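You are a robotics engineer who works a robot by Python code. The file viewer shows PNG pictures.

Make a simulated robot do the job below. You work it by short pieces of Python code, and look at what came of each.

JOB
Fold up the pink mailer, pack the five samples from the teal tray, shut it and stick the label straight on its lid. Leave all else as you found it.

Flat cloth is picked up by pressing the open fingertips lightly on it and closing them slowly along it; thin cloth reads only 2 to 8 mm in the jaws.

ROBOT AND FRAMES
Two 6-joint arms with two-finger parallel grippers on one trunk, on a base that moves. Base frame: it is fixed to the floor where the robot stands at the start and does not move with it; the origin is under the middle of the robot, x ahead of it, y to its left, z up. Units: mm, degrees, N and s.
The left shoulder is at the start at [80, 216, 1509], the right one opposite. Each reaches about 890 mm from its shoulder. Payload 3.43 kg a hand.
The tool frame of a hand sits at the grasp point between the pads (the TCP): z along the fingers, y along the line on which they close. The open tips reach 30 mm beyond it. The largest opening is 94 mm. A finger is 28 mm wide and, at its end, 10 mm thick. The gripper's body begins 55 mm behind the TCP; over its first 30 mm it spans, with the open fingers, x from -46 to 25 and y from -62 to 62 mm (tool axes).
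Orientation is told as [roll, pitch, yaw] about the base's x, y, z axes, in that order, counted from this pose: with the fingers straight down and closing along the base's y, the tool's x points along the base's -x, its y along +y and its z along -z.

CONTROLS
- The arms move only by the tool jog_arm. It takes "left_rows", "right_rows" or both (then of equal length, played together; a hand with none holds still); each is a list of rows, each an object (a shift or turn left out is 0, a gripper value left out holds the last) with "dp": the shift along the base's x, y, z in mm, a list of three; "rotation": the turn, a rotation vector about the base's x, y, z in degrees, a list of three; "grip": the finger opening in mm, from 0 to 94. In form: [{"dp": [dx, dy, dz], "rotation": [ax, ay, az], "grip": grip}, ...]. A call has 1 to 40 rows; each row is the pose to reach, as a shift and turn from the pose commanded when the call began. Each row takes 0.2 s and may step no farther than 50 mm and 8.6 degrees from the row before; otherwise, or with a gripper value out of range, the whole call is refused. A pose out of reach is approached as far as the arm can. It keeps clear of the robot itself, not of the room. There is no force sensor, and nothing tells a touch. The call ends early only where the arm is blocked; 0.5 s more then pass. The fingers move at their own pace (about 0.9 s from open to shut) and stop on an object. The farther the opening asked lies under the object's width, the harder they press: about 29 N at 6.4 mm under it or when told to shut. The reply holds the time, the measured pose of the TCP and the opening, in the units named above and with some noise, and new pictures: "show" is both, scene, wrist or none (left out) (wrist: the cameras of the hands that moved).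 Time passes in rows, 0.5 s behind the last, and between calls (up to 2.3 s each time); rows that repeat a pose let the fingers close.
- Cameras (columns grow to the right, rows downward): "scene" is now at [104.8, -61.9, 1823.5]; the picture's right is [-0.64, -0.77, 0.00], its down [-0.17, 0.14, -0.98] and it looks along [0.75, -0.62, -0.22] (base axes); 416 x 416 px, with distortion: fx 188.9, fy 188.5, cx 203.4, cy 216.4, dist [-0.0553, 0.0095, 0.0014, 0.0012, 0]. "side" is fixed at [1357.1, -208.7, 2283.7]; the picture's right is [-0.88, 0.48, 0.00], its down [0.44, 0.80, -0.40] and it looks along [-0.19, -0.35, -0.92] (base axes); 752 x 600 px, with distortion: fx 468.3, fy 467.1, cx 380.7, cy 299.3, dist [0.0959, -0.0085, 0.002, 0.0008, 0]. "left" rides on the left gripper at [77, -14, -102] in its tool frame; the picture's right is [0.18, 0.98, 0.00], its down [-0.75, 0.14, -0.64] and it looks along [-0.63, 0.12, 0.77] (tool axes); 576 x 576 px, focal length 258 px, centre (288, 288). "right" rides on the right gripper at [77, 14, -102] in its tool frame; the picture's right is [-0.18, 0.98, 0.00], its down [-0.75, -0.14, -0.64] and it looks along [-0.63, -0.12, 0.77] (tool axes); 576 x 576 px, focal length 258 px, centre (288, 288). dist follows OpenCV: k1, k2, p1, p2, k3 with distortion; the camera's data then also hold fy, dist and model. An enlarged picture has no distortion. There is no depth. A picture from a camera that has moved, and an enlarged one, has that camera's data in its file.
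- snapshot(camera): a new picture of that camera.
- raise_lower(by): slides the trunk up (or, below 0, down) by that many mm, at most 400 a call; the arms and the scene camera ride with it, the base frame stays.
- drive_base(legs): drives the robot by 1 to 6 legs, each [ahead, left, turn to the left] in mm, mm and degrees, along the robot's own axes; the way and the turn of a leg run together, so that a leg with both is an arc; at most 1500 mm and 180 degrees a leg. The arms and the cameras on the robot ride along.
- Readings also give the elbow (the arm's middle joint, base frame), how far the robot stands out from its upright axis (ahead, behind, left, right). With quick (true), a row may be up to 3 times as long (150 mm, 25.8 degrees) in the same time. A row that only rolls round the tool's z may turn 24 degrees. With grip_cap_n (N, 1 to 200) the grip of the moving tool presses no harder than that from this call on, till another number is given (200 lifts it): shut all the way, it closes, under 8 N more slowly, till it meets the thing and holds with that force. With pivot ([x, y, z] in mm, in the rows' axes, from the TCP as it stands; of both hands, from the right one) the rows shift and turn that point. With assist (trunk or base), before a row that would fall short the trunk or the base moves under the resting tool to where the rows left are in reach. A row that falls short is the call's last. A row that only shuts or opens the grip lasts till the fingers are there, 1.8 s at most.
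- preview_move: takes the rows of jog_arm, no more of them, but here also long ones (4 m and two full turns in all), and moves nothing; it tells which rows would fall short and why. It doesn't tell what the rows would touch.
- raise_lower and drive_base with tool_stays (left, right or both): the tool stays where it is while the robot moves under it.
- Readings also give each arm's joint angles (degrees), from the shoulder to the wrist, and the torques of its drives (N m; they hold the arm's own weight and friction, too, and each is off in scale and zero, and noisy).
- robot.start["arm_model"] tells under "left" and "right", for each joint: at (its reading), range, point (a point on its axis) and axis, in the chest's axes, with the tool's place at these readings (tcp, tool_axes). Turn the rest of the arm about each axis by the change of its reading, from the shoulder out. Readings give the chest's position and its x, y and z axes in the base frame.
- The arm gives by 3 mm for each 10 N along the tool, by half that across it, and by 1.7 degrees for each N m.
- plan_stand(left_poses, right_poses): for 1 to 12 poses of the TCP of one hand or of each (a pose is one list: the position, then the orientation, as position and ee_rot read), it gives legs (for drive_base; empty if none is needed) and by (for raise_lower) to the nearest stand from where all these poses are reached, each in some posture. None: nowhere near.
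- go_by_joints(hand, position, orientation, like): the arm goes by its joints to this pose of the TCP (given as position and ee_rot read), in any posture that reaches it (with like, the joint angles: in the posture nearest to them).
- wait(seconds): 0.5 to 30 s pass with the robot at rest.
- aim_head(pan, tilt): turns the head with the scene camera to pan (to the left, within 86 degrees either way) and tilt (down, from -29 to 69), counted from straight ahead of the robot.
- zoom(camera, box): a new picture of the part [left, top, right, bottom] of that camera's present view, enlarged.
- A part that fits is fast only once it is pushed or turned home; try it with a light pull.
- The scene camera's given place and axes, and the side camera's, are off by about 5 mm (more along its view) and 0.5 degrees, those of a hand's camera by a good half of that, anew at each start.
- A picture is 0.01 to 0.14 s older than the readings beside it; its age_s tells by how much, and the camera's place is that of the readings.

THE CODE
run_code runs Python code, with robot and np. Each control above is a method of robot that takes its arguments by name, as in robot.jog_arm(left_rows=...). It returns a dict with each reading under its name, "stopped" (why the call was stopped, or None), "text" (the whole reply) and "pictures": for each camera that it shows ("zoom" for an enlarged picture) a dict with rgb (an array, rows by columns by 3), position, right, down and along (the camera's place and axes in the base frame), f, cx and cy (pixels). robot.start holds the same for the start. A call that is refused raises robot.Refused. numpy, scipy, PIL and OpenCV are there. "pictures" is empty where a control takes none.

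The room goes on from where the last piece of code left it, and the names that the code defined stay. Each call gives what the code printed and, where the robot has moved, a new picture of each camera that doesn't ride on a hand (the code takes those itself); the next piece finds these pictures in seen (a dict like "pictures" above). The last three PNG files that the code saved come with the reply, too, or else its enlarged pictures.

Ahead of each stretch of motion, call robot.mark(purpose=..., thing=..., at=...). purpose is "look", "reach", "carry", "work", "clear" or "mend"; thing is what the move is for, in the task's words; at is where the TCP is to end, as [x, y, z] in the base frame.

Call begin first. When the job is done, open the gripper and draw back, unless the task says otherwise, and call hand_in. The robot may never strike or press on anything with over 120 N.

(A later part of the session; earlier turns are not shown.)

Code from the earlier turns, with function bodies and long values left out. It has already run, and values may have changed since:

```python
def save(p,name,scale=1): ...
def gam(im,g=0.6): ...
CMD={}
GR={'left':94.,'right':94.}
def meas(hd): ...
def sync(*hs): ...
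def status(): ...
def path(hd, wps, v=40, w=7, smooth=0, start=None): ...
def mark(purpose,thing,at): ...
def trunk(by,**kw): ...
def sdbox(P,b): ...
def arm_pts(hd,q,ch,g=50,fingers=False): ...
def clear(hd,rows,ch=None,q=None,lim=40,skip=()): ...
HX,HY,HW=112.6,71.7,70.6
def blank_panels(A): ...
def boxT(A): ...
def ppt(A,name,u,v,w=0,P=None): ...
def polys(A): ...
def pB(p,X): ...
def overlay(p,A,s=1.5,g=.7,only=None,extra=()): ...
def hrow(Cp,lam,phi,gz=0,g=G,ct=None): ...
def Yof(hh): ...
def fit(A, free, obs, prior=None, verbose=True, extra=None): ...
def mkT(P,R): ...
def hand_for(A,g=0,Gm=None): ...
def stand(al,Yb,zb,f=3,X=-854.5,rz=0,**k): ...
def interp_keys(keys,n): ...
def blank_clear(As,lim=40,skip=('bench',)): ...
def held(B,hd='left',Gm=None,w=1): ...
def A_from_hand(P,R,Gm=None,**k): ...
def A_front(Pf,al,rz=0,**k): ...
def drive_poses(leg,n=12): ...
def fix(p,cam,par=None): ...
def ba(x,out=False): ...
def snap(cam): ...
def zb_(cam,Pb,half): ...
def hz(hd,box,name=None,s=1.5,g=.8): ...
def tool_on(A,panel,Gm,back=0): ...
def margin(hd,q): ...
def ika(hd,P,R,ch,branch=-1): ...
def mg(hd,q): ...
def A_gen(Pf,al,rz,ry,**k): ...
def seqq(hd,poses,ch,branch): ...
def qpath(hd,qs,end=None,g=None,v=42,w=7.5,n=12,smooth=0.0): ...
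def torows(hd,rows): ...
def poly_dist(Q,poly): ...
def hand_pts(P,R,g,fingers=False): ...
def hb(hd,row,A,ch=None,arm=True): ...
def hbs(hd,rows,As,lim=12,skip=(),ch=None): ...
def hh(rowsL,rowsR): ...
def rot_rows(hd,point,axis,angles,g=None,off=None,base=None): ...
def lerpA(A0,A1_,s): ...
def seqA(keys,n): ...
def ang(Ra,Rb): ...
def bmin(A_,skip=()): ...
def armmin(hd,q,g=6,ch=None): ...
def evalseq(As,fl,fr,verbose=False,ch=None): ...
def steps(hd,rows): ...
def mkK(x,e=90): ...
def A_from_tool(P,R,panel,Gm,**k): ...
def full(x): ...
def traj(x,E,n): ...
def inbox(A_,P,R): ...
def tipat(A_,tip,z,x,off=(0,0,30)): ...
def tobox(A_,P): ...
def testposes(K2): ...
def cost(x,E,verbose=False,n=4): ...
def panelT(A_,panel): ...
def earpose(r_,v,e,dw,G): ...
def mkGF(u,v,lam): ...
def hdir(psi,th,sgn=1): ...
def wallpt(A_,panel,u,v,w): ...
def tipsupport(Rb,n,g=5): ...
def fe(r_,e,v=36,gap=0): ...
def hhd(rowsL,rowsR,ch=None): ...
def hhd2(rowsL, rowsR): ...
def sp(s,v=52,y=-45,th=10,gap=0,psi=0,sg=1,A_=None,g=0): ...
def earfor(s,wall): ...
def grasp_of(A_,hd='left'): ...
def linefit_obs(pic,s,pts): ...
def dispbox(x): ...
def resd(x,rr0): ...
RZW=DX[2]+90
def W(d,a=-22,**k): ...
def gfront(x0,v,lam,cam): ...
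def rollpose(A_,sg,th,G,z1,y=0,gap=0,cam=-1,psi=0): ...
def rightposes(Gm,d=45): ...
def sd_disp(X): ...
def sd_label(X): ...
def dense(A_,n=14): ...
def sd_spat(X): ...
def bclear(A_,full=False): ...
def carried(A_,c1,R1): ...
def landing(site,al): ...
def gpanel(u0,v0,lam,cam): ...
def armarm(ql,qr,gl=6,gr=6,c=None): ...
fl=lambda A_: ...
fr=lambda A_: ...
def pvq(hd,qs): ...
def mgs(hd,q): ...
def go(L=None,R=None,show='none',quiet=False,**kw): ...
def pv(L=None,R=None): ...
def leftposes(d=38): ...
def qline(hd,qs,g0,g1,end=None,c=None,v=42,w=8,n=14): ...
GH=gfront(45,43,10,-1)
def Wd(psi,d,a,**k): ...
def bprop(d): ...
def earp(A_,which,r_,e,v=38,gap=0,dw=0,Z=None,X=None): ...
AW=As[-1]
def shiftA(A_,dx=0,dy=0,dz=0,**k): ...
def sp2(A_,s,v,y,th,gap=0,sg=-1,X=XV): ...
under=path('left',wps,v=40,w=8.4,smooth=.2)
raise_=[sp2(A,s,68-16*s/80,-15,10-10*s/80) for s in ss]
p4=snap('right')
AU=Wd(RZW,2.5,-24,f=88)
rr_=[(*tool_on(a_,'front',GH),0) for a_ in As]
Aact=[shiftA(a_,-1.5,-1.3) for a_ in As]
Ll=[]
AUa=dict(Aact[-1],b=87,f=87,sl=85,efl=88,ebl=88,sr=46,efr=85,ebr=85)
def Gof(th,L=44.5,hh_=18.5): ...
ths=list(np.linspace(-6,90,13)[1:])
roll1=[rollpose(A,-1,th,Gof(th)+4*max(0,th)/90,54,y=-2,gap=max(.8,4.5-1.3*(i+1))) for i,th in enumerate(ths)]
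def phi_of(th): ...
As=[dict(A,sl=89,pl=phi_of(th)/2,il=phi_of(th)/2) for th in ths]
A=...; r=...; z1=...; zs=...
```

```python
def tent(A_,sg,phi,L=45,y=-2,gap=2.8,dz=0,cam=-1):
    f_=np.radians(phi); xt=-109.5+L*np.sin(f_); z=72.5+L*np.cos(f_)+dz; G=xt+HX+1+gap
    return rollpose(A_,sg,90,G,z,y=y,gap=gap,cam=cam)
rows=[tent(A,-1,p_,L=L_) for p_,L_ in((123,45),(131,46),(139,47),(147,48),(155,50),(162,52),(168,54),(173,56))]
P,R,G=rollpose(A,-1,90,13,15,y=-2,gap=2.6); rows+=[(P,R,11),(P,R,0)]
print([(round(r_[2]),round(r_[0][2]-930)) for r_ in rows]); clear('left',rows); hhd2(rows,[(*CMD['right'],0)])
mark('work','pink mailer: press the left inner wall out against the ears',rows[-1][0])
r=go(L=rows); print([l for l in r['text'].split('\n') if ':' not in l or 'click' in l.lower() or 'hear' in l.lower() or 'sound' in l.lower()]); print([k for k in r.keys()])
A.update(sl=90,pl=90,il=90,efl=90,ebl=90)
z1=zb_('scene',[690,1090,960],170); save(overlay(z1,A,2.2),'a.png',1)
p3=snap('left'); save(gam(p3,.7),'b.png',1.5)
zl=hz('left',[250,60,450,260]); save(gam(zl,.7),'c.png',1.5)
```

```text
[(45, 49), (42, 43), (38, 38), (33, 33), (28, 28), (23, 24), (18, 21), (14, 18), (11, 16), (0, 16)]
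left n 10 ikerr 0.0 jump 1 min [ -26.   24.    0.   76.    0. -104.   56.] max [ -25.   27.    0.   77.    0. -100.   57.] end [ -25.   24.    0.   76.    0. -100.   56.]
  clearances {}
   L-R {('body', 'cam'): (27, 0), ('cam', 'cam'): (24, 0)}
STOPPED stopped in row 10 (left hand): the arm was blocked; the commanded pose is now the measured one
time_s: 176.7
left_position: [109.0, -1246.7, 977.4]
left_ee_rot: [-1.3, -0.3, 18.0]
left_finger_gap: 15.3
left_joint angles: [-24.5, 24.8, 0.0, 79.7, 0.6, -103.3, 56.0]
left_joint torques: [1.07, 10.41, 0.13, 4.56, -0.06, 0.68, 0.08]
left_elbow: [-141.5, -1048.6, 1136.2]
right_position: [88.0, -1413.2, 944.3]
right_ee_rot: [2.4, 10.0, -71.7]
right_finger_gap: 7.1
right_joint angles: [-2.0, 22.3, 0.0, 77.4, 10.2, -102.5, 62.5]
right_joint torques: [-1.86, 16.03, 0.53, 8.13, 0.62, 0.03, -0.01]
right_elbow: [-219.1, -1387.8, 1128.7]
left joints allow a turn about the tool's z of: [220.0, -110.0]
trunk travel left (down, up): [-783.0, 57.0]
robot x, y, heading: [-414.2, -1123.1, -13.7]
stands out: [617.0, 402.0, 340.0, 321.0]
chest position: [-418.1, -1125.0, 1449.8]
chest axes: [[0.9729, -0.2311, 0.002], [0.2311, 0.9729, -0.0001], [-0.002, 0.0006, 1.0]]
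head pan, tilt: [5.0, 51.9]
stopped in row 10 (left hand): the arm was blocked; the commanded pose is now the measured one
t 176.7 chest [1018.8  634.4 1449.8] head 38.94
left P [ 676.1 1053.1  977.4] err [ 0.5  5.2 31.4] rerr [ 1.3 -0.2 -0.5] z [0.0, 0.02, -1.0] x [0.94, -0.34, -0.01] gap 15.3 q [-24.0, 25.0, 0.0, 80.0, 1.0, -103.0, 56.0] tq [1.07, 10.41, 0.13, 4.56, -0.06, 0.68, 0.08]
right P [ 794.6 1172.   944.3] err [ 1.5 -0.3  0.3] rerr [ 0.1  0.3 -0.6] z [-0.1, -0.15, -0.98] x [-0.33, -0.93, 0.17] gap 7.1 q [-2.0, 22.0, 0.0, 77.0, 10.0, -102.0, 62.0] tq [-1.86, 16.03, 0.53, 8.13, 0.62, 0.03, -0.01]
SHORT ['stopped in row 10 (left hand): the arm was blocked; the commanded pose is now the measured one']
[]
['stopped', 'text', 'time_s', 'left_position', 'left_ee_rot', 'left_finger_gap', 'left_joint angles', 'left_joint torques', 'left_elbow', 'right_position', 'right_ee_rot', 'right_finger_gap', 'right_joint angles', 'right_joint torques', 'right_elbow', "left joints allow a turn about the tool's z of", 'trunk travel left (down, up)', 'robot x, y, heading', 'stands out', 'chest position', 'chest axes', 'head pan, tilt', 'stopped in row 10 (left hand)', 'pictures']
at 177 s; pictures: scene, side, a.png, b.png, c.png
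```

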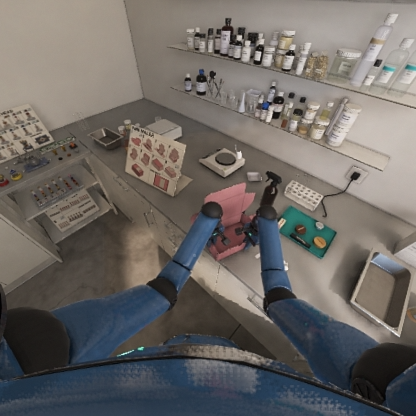

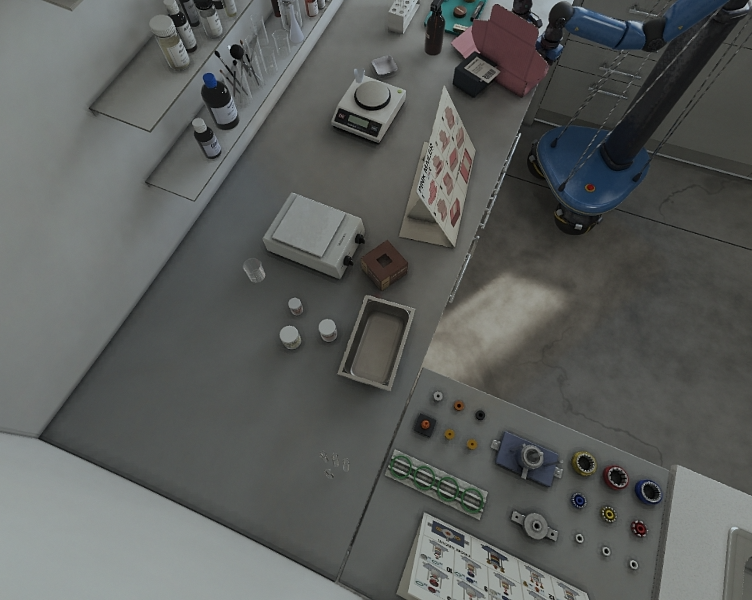

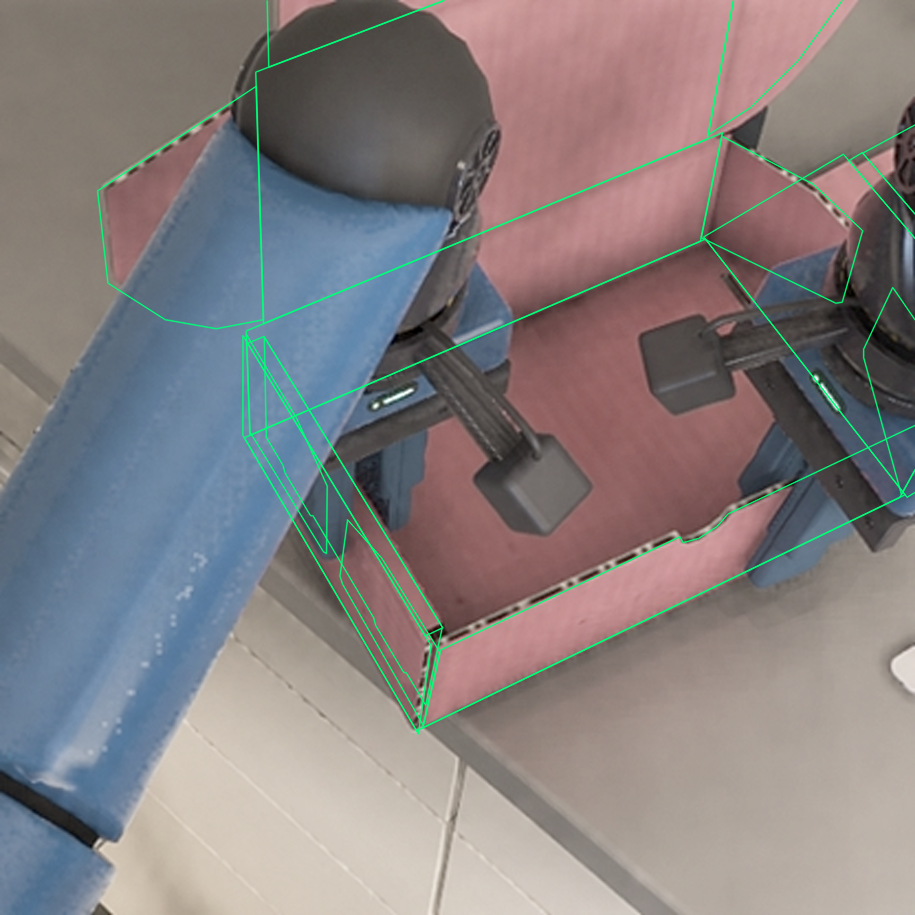

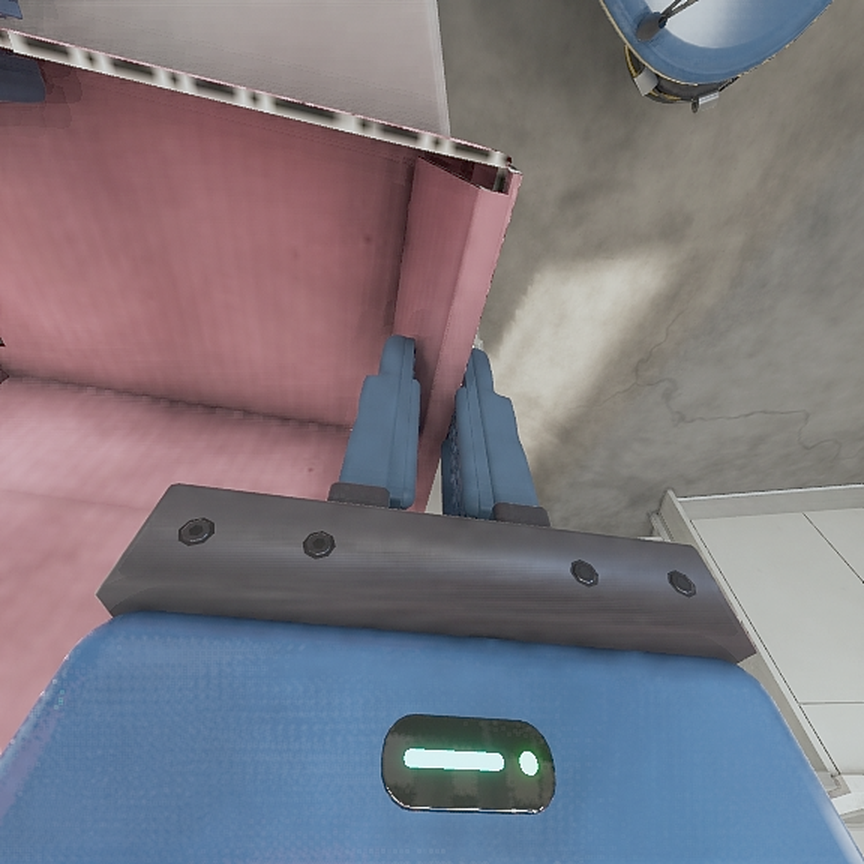

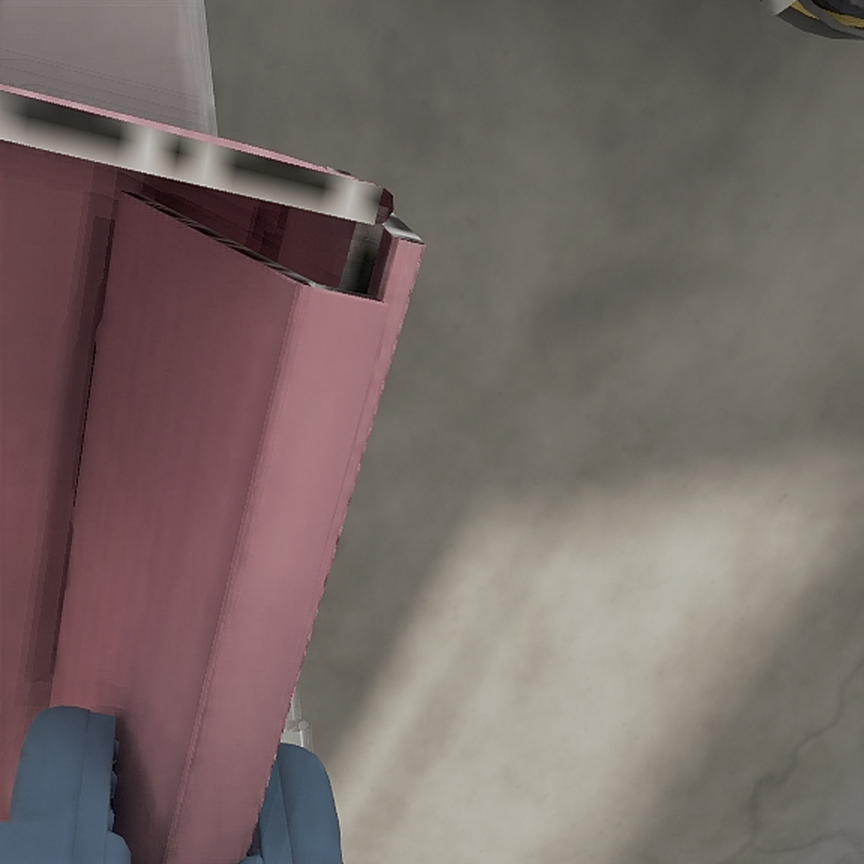

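```python
sync('left'); GR['left']=0
print(tobox(A,meas('left')[0]),GR)
for nm_,A_ in(('a',dict(A,pl=90,il=90)),('b',dict(A,pl=88,il=87))):
    slots=[inbox(A_,[-106.7+dx,y,1.5],np.eye(3))[0] for dx in(-2,2) for y in(-25,-50)]
    save(overlay(zl,A_,1.5,only=['il','pl','sl','front','base'],extra=[slots]),nm_+'.png',1)
zf=hz('left',[220,200,380,360]); save(gam(zf,.6),'c.png',1.5)
```

```text
[-104.6   -0.8   76.4] {'left': 0, 'right': 0}
at 177 s; pictures: a.png, b.png, c.png
```

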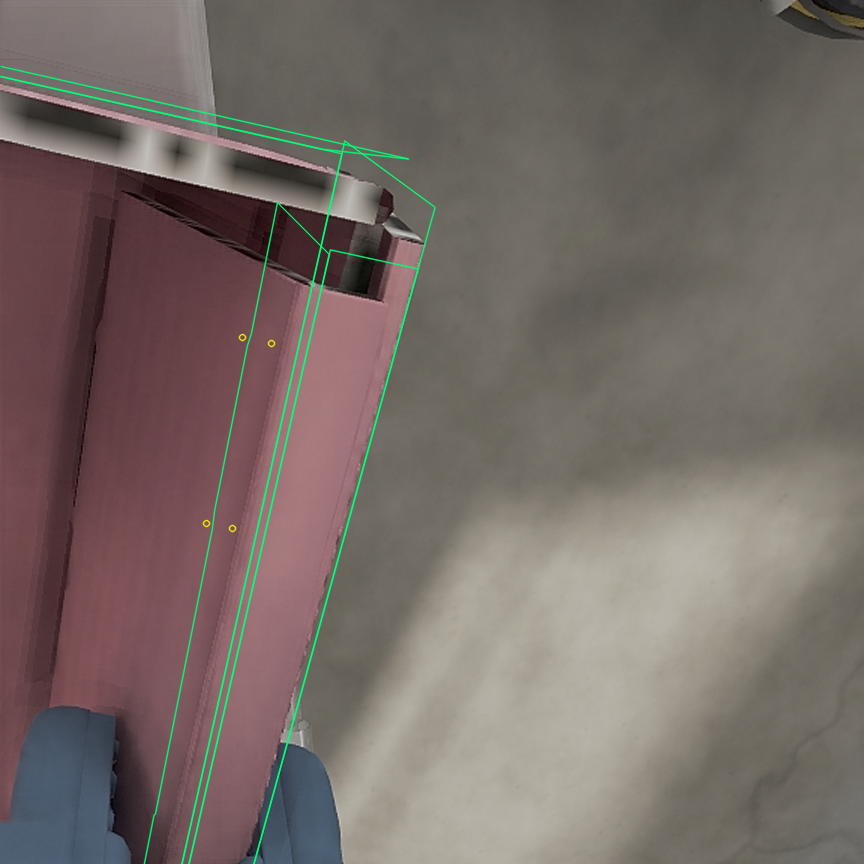

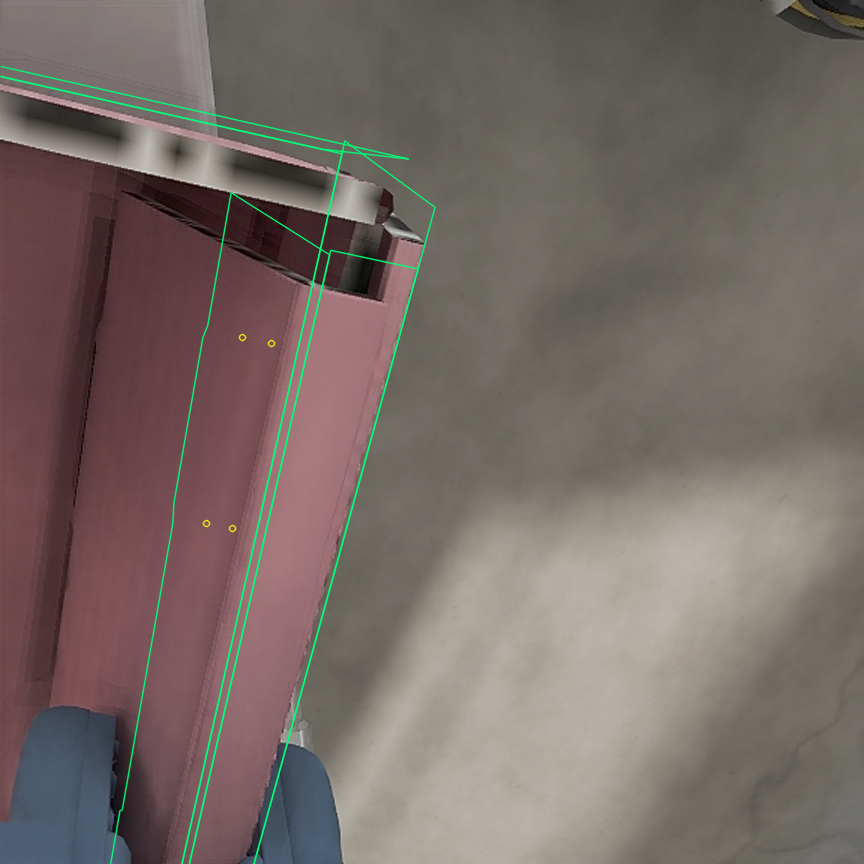

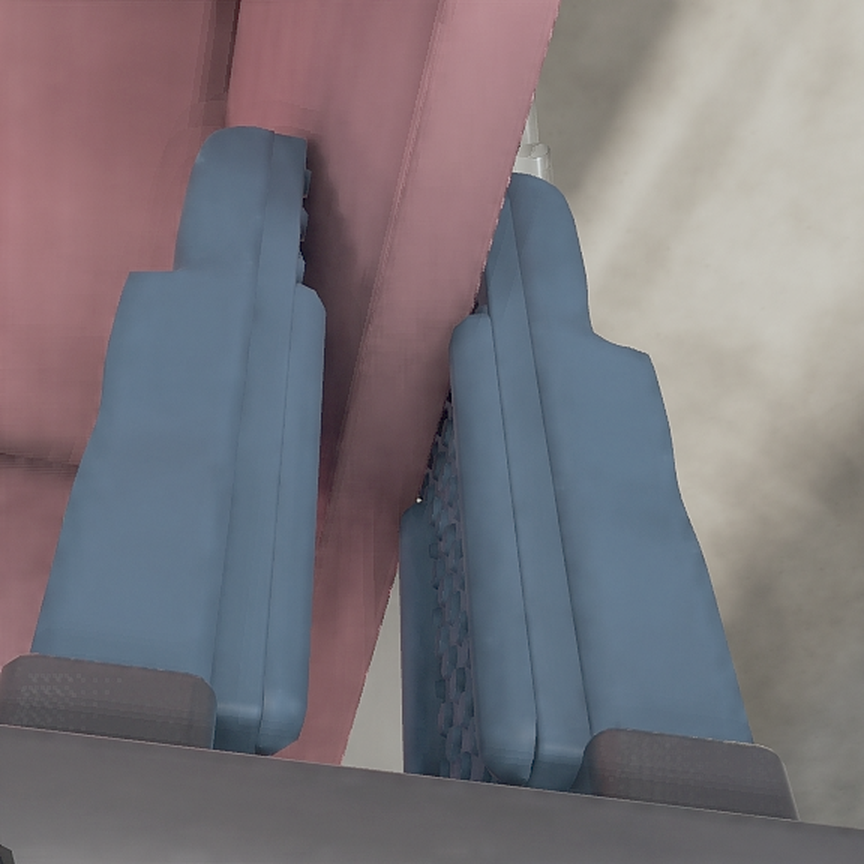

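```python
Rv_=rollpose(A,-1,90,10,50)[1]
P1=inbox(A,[-106,-1.5,79.5],np.eye(3))[0]; P2=inbox(A,[-108,-1.5,79.5],np.eye(3))[0]
mark('work','pink mailer: press the left inner wall out against the ears',P2)
r=go(L=[(P1,Rv_,15),(P2,Rv_,0),(P2,Rv_,0)]); print(r['text'][-300:])
slots=[inbox(A,[-106.7+dx,y,1.5],np.eye(3))[0] for dx in(-2,2) for y in(-25,-50)]
zl=hz('left',[250,60,450,260]); save(overlay(zl,A,1.5,only=['il','pl','sl','front','base'],extra=[slots]),'a.png',1); save(gam(zl,.6),'b.png',1.5)
zf=hz('left',[220,200,380,360]); save(gam(zf,.6),'c.png',1.5)
```

```text
t 177.6 chest [1017.9  634.3 1451.7] head 38.94
left P [ 674.4 1051.9  977.1] err [-1.3  2.3 -3.4] rerr [ 0.8 -0.1 -0.2] z [0.0, 0.01, -1.0] x [0.94, -0.33, -0.0] gap 14.2 q [-24.0, 25.0, 0.0, 80.0, 0.0, -104.0, 56.0] tq [2.25, 9.76, 0.17, 6.09, -0.63, -0.73, 0.58]
right P [ 794.2 1171.4  945.2] err [ 1.2 -1.   1.2] rerr [-0.   0.3 -0.5] z [-0.1, -0.15, -0.98] x [-0.33, -0.93, 0.18] gap 7.1 q [-2.0, 22.0, 0.0, 77.0, 10.0, -102.0, 62.0] tq [0.17, 16.53, 0.71, 8.7, -0.06, 0.99, 0.01]
-110.0]
trunk travel left (down, up): [-783.0, 57.0]
robot x, y, heading: [-414.0, -1123.2, -13.7]
stands out: [617.0, 402.0, 340.0, 321.0]
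chest position: [-417.5, -1124.3, 1451.7]
chest axes: [[0.9729, -0.2311, 0.0011], [0.2311, 0.9729, 0.0005], [-0.0012, -0.0002, 1.0]]
head pan, tilt: [5.0, 51.9]
at 178 s; pictures: scene, side, a.png, b.png, c.png
```

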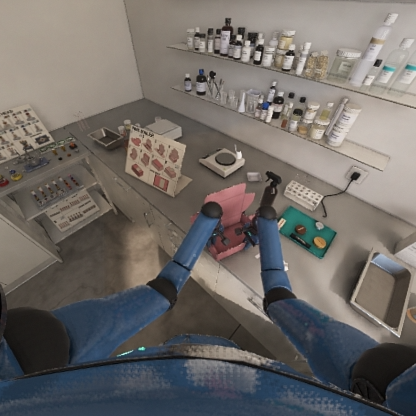

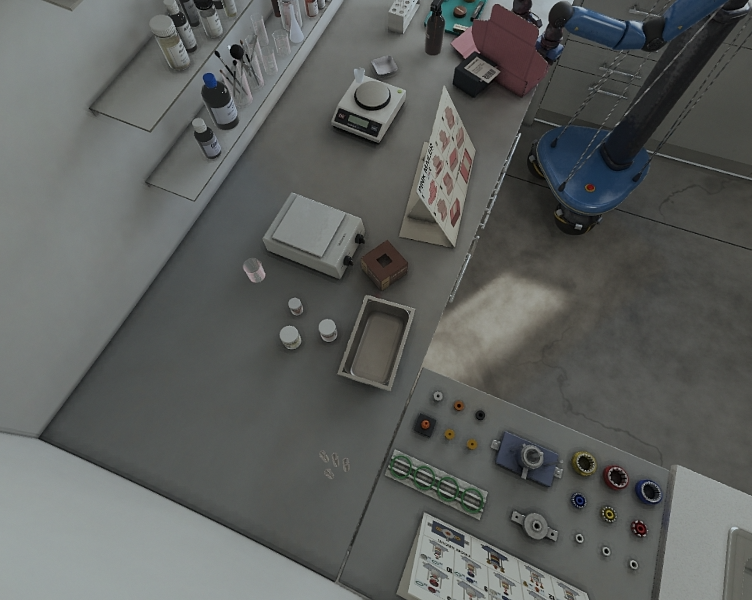

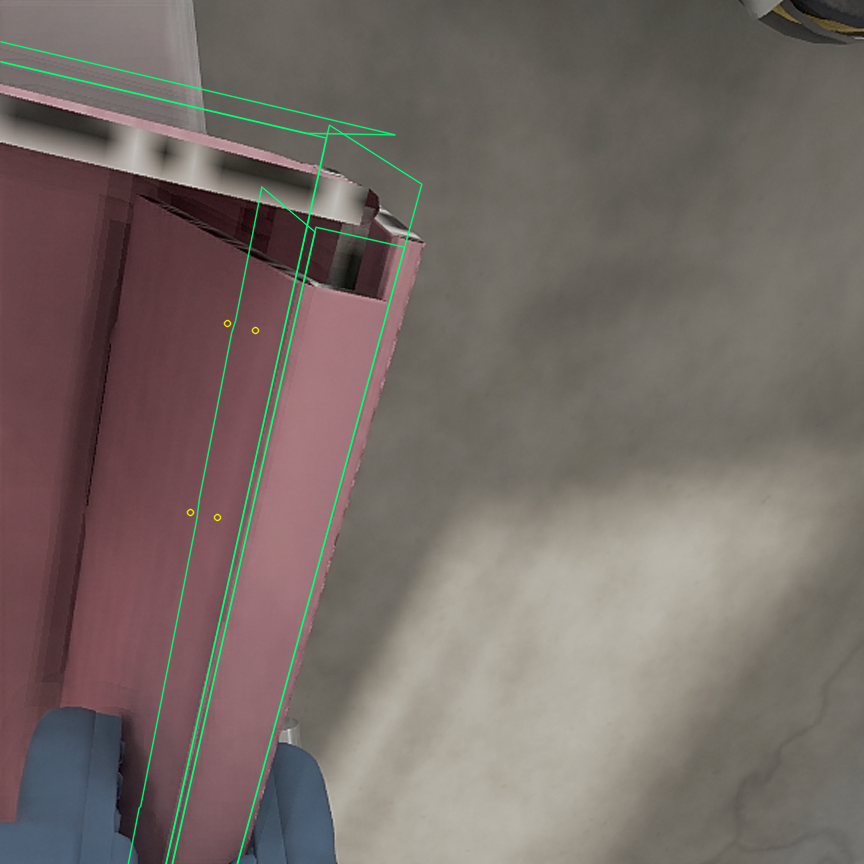

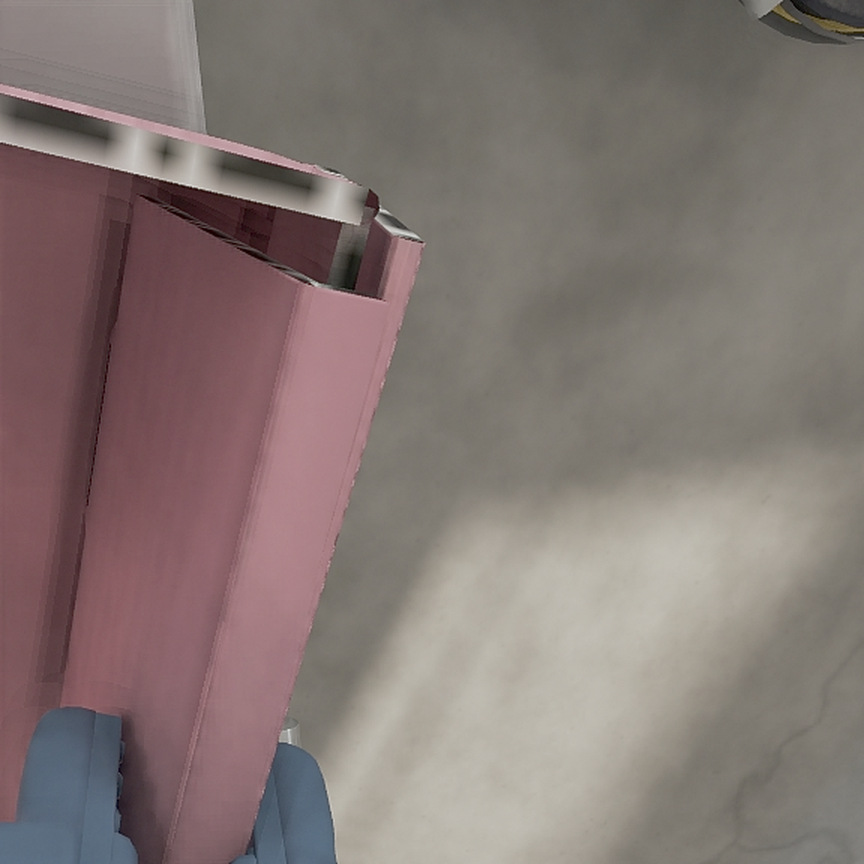

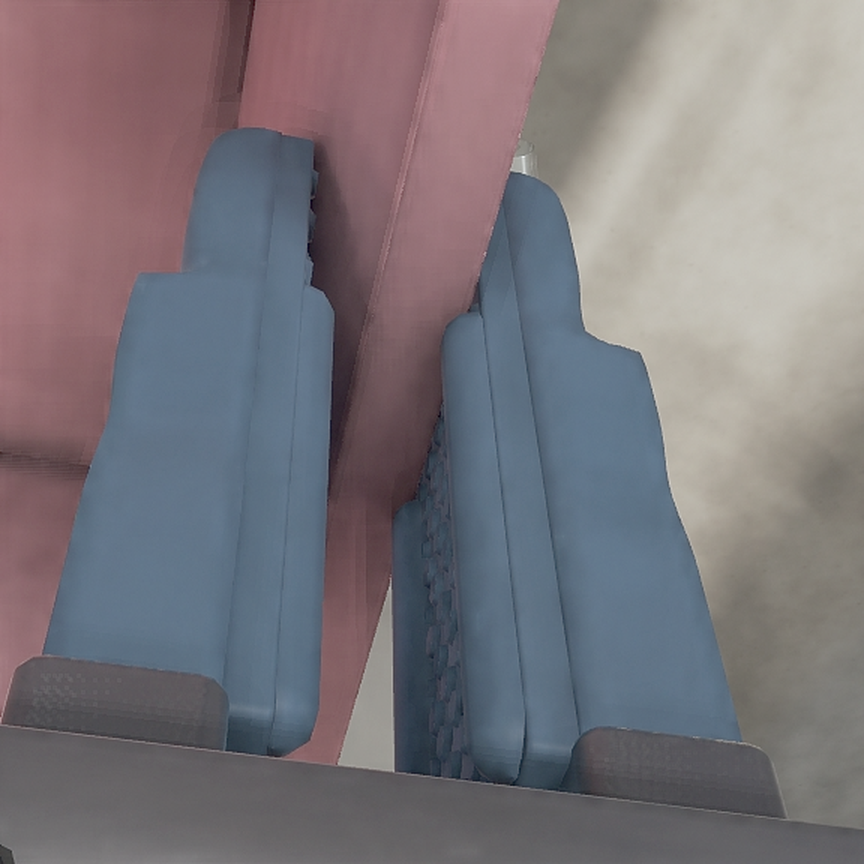

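```python
def padrow(A_,sg,xin,ztip,G,y=-1.5,cam=-1):
    """vertical hand; inner pad at |x|=xin"""
    R=rollpose(A_,sg,90,10,50,cam=cam)[1]; return (inbox(A_,[sg*(xin+G/2),y,ztip+30],np.eye(3))[0],R,G)
sync('left')
rows=[padrow(A,-1,99,46,14)[:2]+(34,),padrow(A,-1,96.5,46,34),padrow(A,-1,95,40,34),padrow(A,-1,92,29,34),padrow(A,-1,89.5,19,34),padrow(A,-1,87.5,11,34)]
mark('work','pink mailer: press the left inner wall out against the ears',rows[-1][0])
r=go(L=rows)
zl=hz('left',[220,60,450,290]); save(overlay(zl,A,1.5,only=['il','pl','sl','front','base'],extra=[slots]),'a.png',1)
p3=snap('left'); save(gam(p3,.6),'b.png',1.5)
```

```text
t 179.3 chest [1017.7  634.3 1451.7] head 38.95
left P [ 676.7 1051.4  941.2] err [-0.2 -1.5 -0.8] rerr [-0.7  0.4  0.3] z [-0.01, -0.01, -1.0] x [0.95, -0.32, -0.0] gap 34.2 q [-25.0, 25.0, 0.0, 73.0, -0.0, -99.0, 57.0] tq [0.67, 9.62, 0.56, 5.75, -0.21, -0.54, 0.15]
right P [ 794.1 1171.5  945.2] err [ 1.  -0.8  1.2] rerr [-0.   0.3 -0.3] z [-0.1, -0.15, -0.98] x [-0.32, -0.93, 0.18] gap 7.1 q [-2.0, 22.0, 0.0, 77.0, 10.0, -103.0, 62.0] tq [0.32, 16.32, 0.47, 8.08, 0.27, 0.83, 0.04]
at 179 s; pictures: scene, side, a.png, b.png
```

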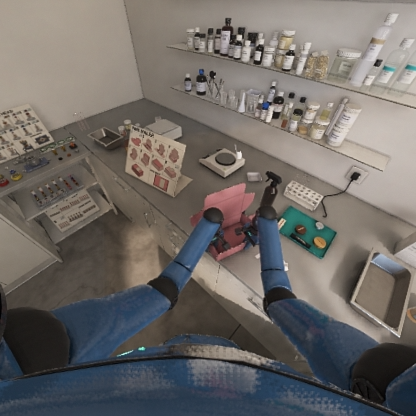

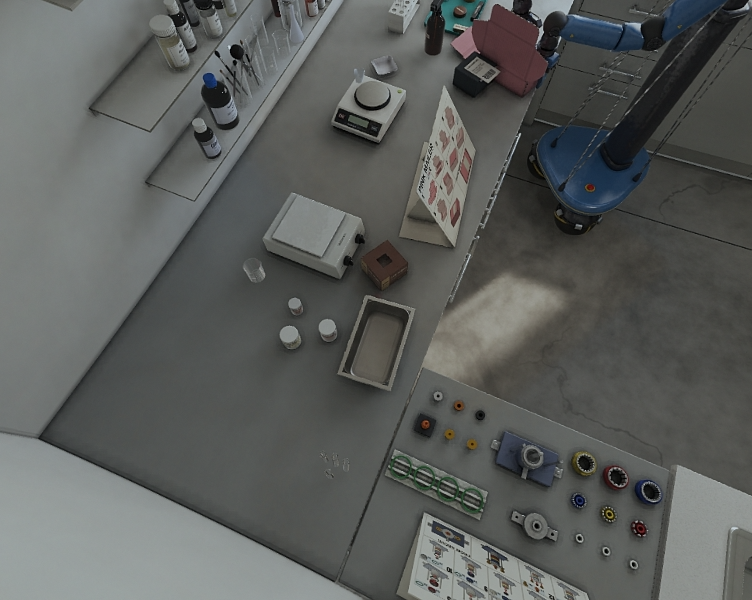

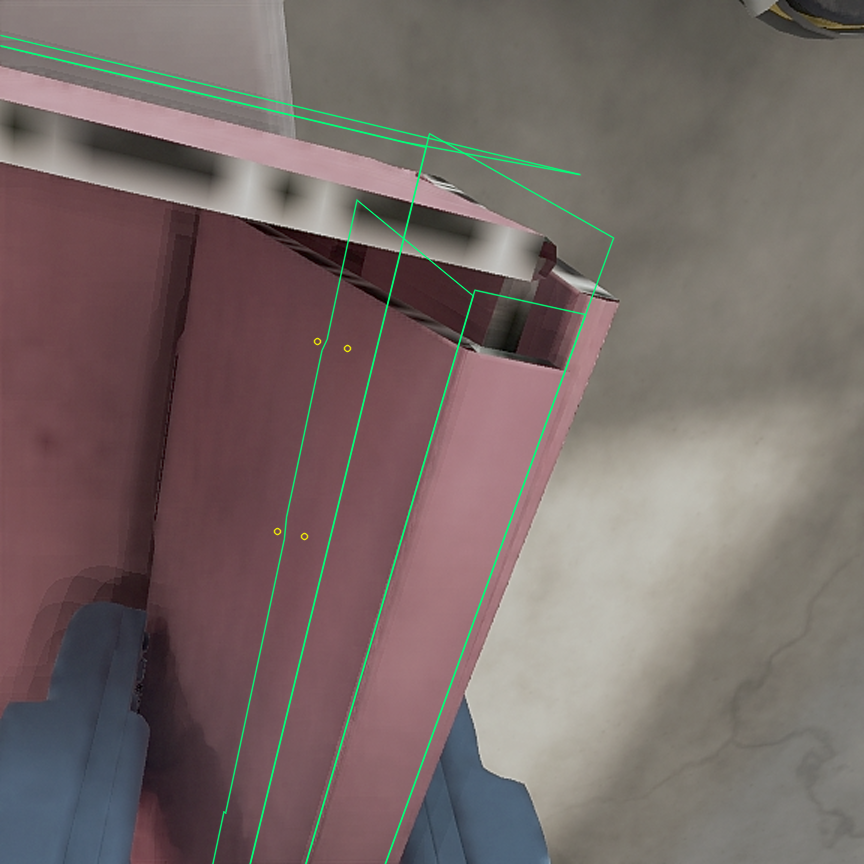

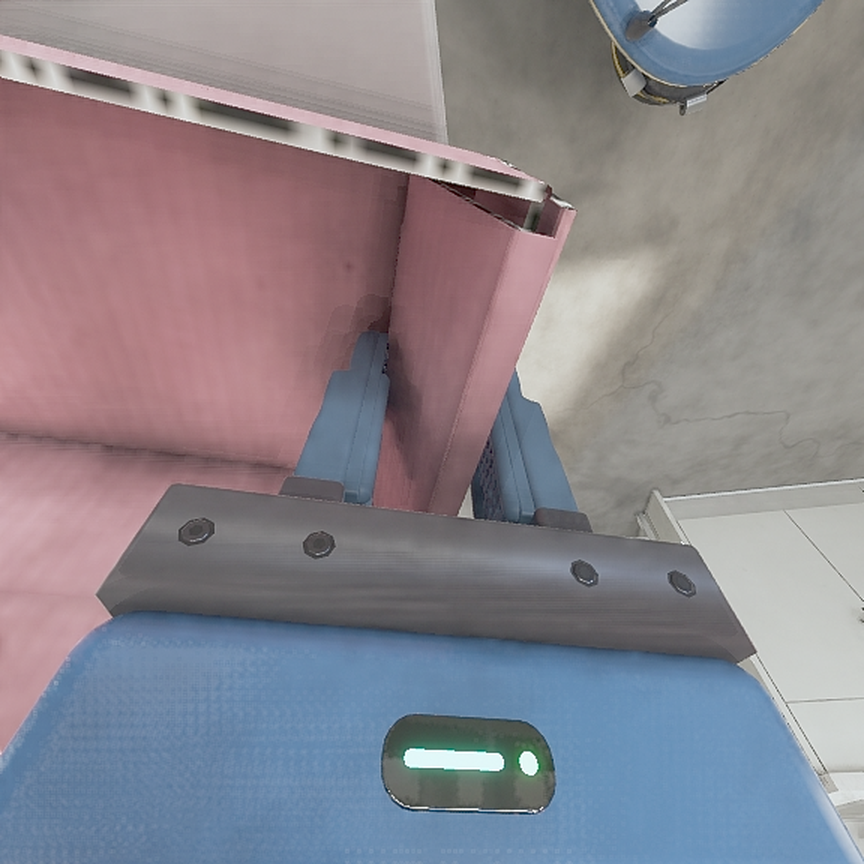

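```python
print(A)
status()
```

```text
{'ebl': 90, 'efl': 90, 'b': 87, 'sl': 90, 'lid': np.float64(-0.4), 'rz': np.float64(70.78227257910196), 'ebr': 62, 'f': 87, 'x': np.float64(709.8541609509749), 'efr': 68, 'sr': 15, 'ry': np.float64(0.0), 'rx': np.float64(0.0), 'z': np.float64(901.0), 'y': np.float64(1152.0728647274875), 'pl': 90, 'il': 90}
t 179.3 chest [1017.7  634.3 1451.7] head 38.95
left P [ 676.7 1051.4  941.2] err [-0.2 -1.5 -0.8] rerr [-0.7  0.4  0.3] z [-0.01, -0.01, -1.0] x [0.95, -0.32, -0.0] gap 34.2 q [-25.0, 25.0, 0.0, 73.0, -0.0, -99.0, 57.0] tq [0.67, 9.62, 0.56, 5.75, -0.21, -0.54, 0.15]
right P [ 794.1 1171.5  945.2] err [ 1.  -0.8  1.2] rerr [-0.   0.3 -0.3] z [-0.1, -0.15, -0.98] x [-0.32, -0.93, 0.18] gap 7.1 q [-2.0, 22.0, 0.0, 77.0, 10.0, -103.0, 62.0] tq [0.32, 16.32, 0.47, 8.08, 0.27, 0.83, 0.04]
at 179 s; pictures: none, as the robot has not moved
```

```python
pl=snap('left'); pr=snap('right'); ps=snap('scene')
save(overlay(pl,A,1.5,only=['base','sl','il','pl']),'a.png') if False else None
```

```text
at 179 s; pictures: none, as the robot has not moved
```

```python
save(overlay(pl,A,1.5,only=['base','sl']),'a.png'); save(overlay(pr,A,1.5,only=['base','sl']),'b.png'); save(gam(ps,.8),'c.png',2)
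```

```text
at 179 s; pictures: a.png, b.png, c.png
```

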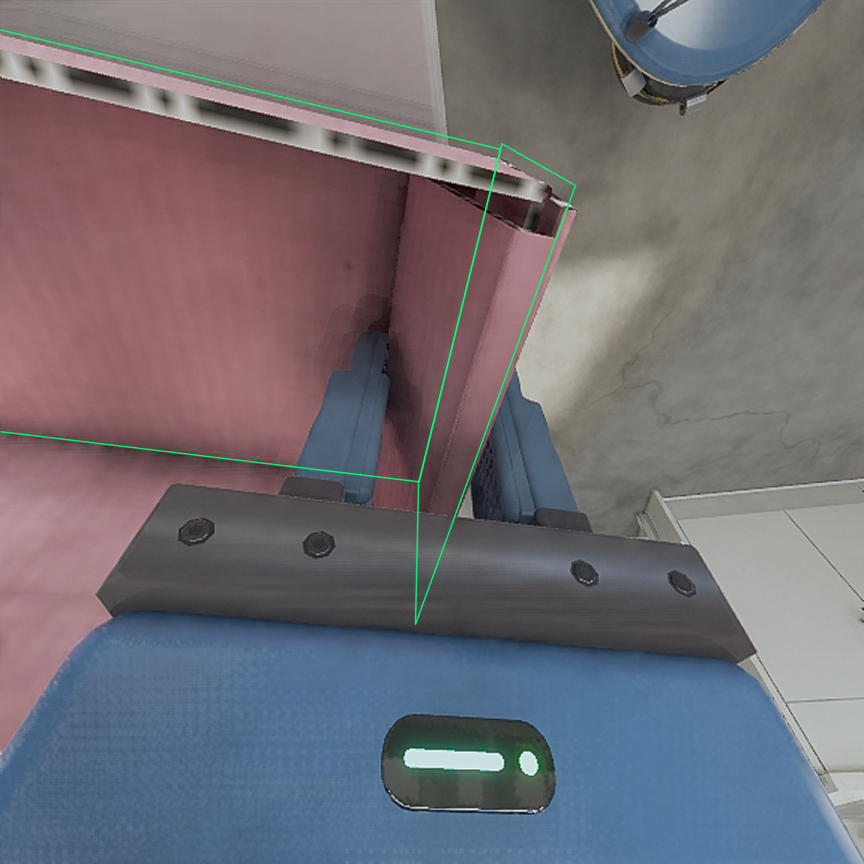

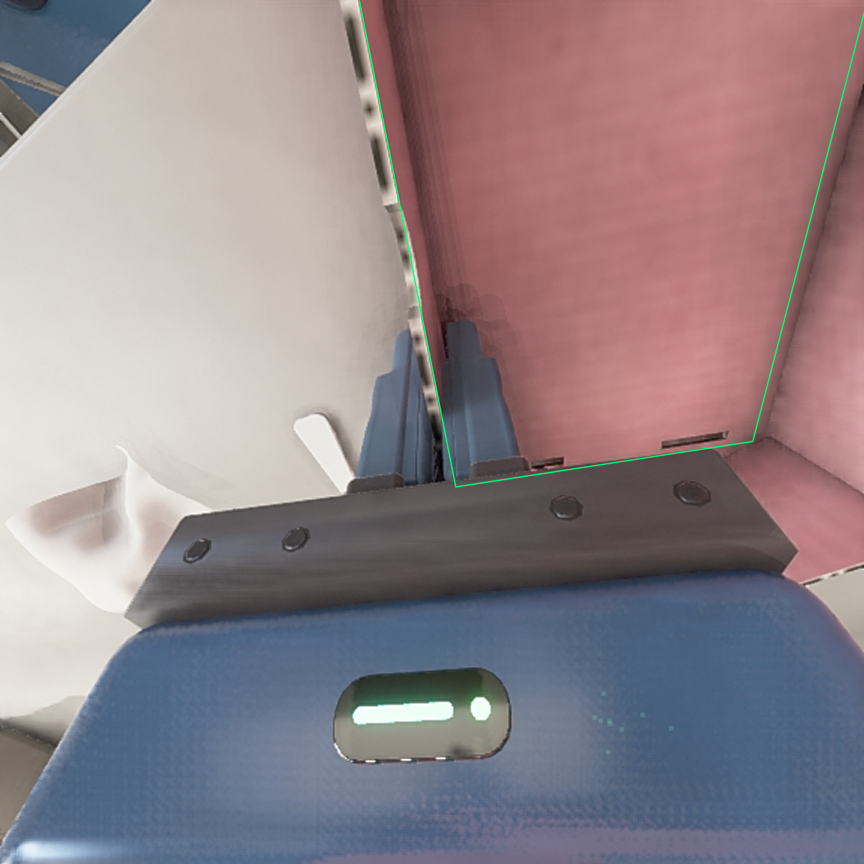

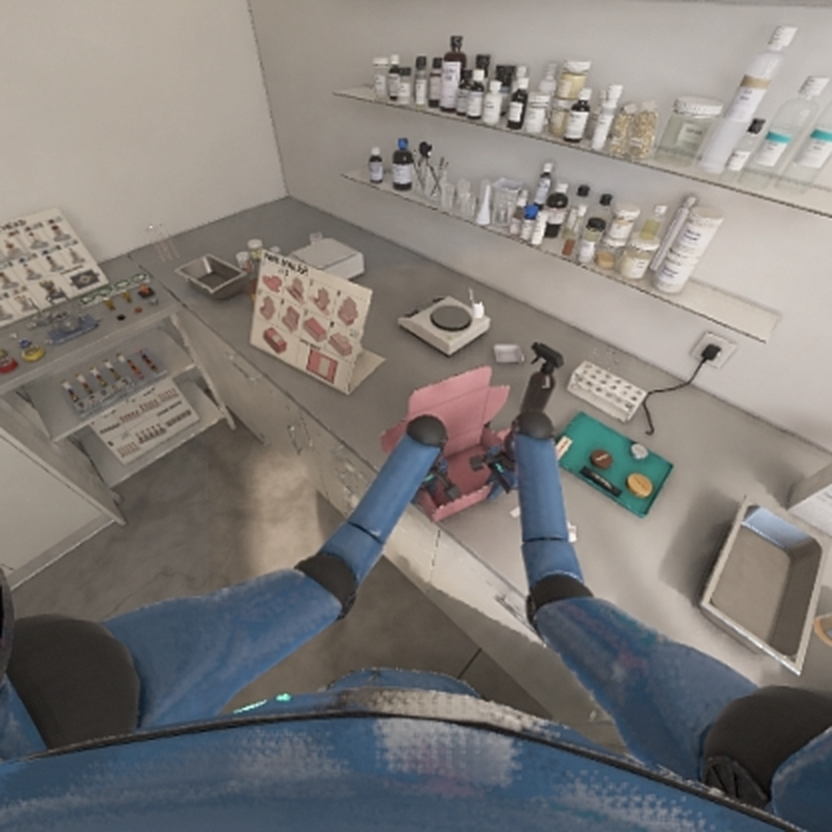

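```python
rows=path('left',[padrow(A,-1,95.5,13,30)],v=3)
mark('work','left inner wall of the pink mailer',rows[-1][0])
r=go(L=rows); print(r['text'][:400]); status()
pl=snap('left'); save(overlay(pl,A,1.5,only=['base','sl']),'a.png')
save(gam(zb_('scene',inbox(A,[-80,0,30],np.eye(3))[0],40),.8),'c.png')
```

```text
t 180.1 chest [1017.8  635.  1451.7] head 38.94
left P [ 676.2 1049.7  941.6] err [ 1.3  2.5 -2.4] rerr [-0.5 -0.   0.4] z [0.0, -0.01, -1.0] x [0.95, -0.32, 0.0] gap 31.6 q [-25.0, 24.0, 0.0, 74.0, 0.0, -99.0, 57.0] tq [2.94, 9.82, 0.43, 6.26, -0.83, -1.56, 0.07]
right P [ 793.3 1171.7  945.3] err [ 0.2 -0.6  1.3] rerr [-0.1  0.3  0. ] z [-0.1, -0.15, -0.98] x [-0.32, -0.93, 0.18] gap 7.1 q [-2.0, 22.0, 0.0, 78.0, 10.0, -103.0, 62.0] tq [2.01, 16.92, 0.56, 7.41, -0.47, 1.22, 0.19]
time_s: 180.1
left_position: [106.9, -1244.1, 941.6]
left_ee_rot: [0.5, 0.2, 18.9]
left_finger_gap: 31.6
left_joint angles: [-24.7, 24.5, 0.0, 73.9, 0.0, -99.0, 56.9]
left_joint torques: [2.94, 9.82, 0.43, 6.26, -0.83, -1.56, 0.07]
left_elbow: [-142.4, -1046.0, 1136.6]
right_position: [88.9, -1412.2, 945.3]
right_ee_rot: [2.3, 10.2, -71.1]
right_finger_gap: 7.1
right_joint angles: [-2.2, 22.3, 0.0
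t 180.1 chest [1017.8  635.  1451.7] head 38.94
left P [ 676.2 1049.7  941.6] err [ 1.3  2.5 -2.4] rerr [-0.5 -0.   0.4] z [0.0, -0.01, -1.0] x [0.95, -0.32, 0.0] gap 31.6 q [-25.0, 24.0, 0.0, 74.0, 0.0, -99.0, 57.0] tq [2.94, 9.82, 0.43, 6.26, -0.83, -1.56, 0.07]
right P [ 793.3 1171.7  945.3] err [ 0.2 -0.6  1.3] rerr [-0.1  0.3  0. ] z [-0.1, -0.15, -0.98] x [-0.32, -0.93, 0.18] gap 7.1 q [-2.0, 22.0, 0.0, 78.0, 10.0, -103.0, 62.0] tq [2.01, 16.92, 0.56, 7.41, -0.47, 1.22, 0.19]
at 180 s; pictures: scene, side, a.png, c.png
```

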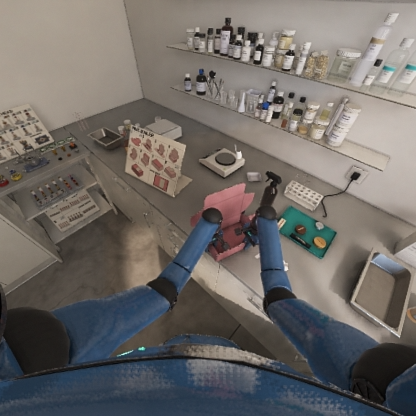

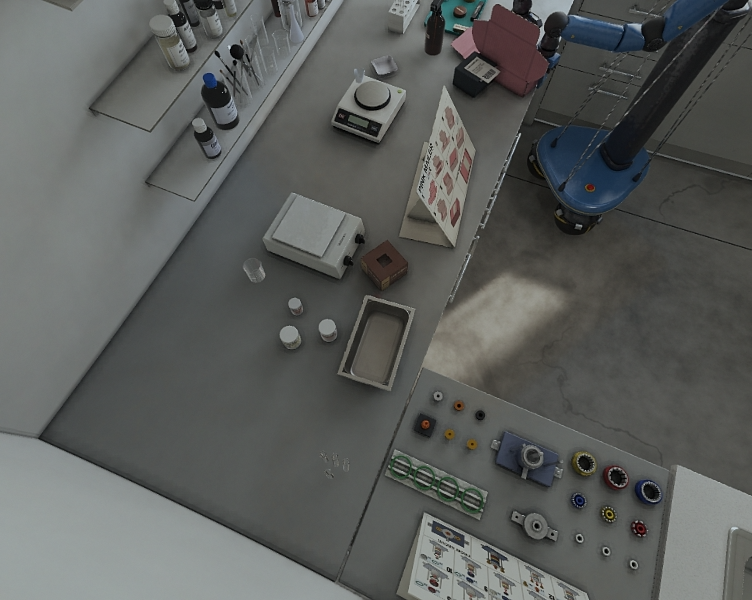

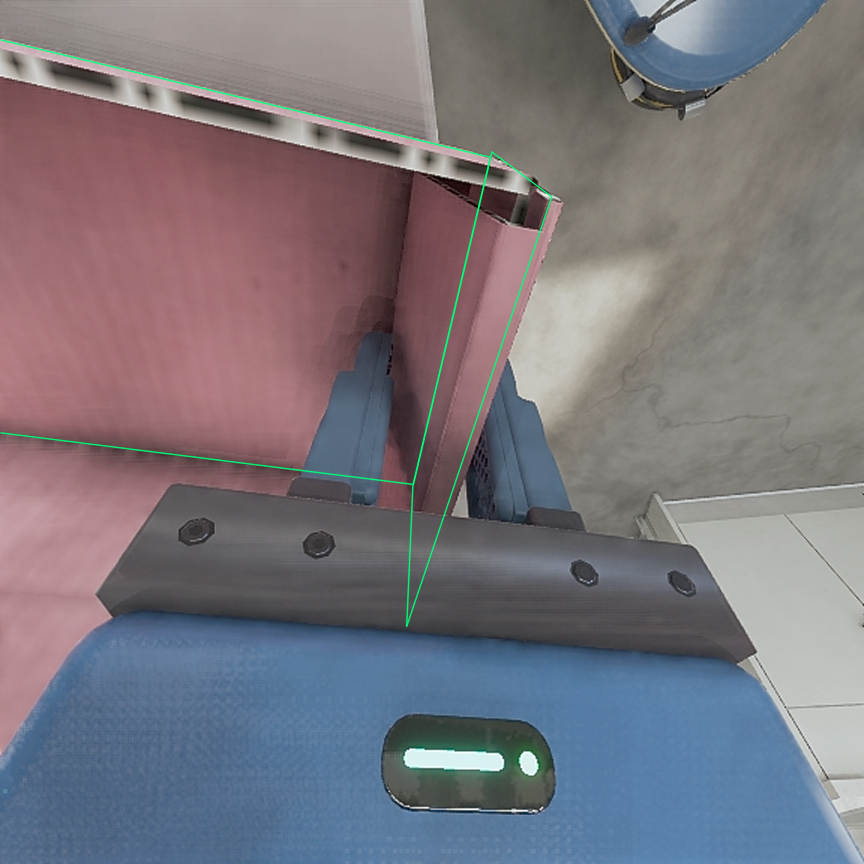

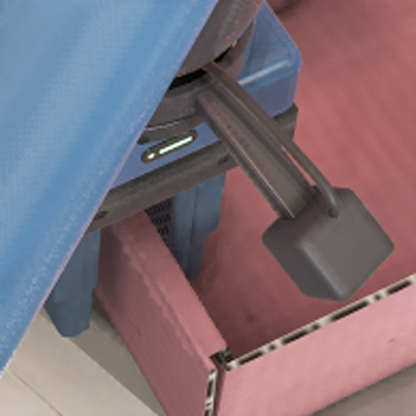

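```python
p1=hz('left',[260,90,400,230],'a.png'); p2=hz('left',[200,160,340,300],'b.png')
```

```text
at 180 s; pictures: a.png, b.png
```

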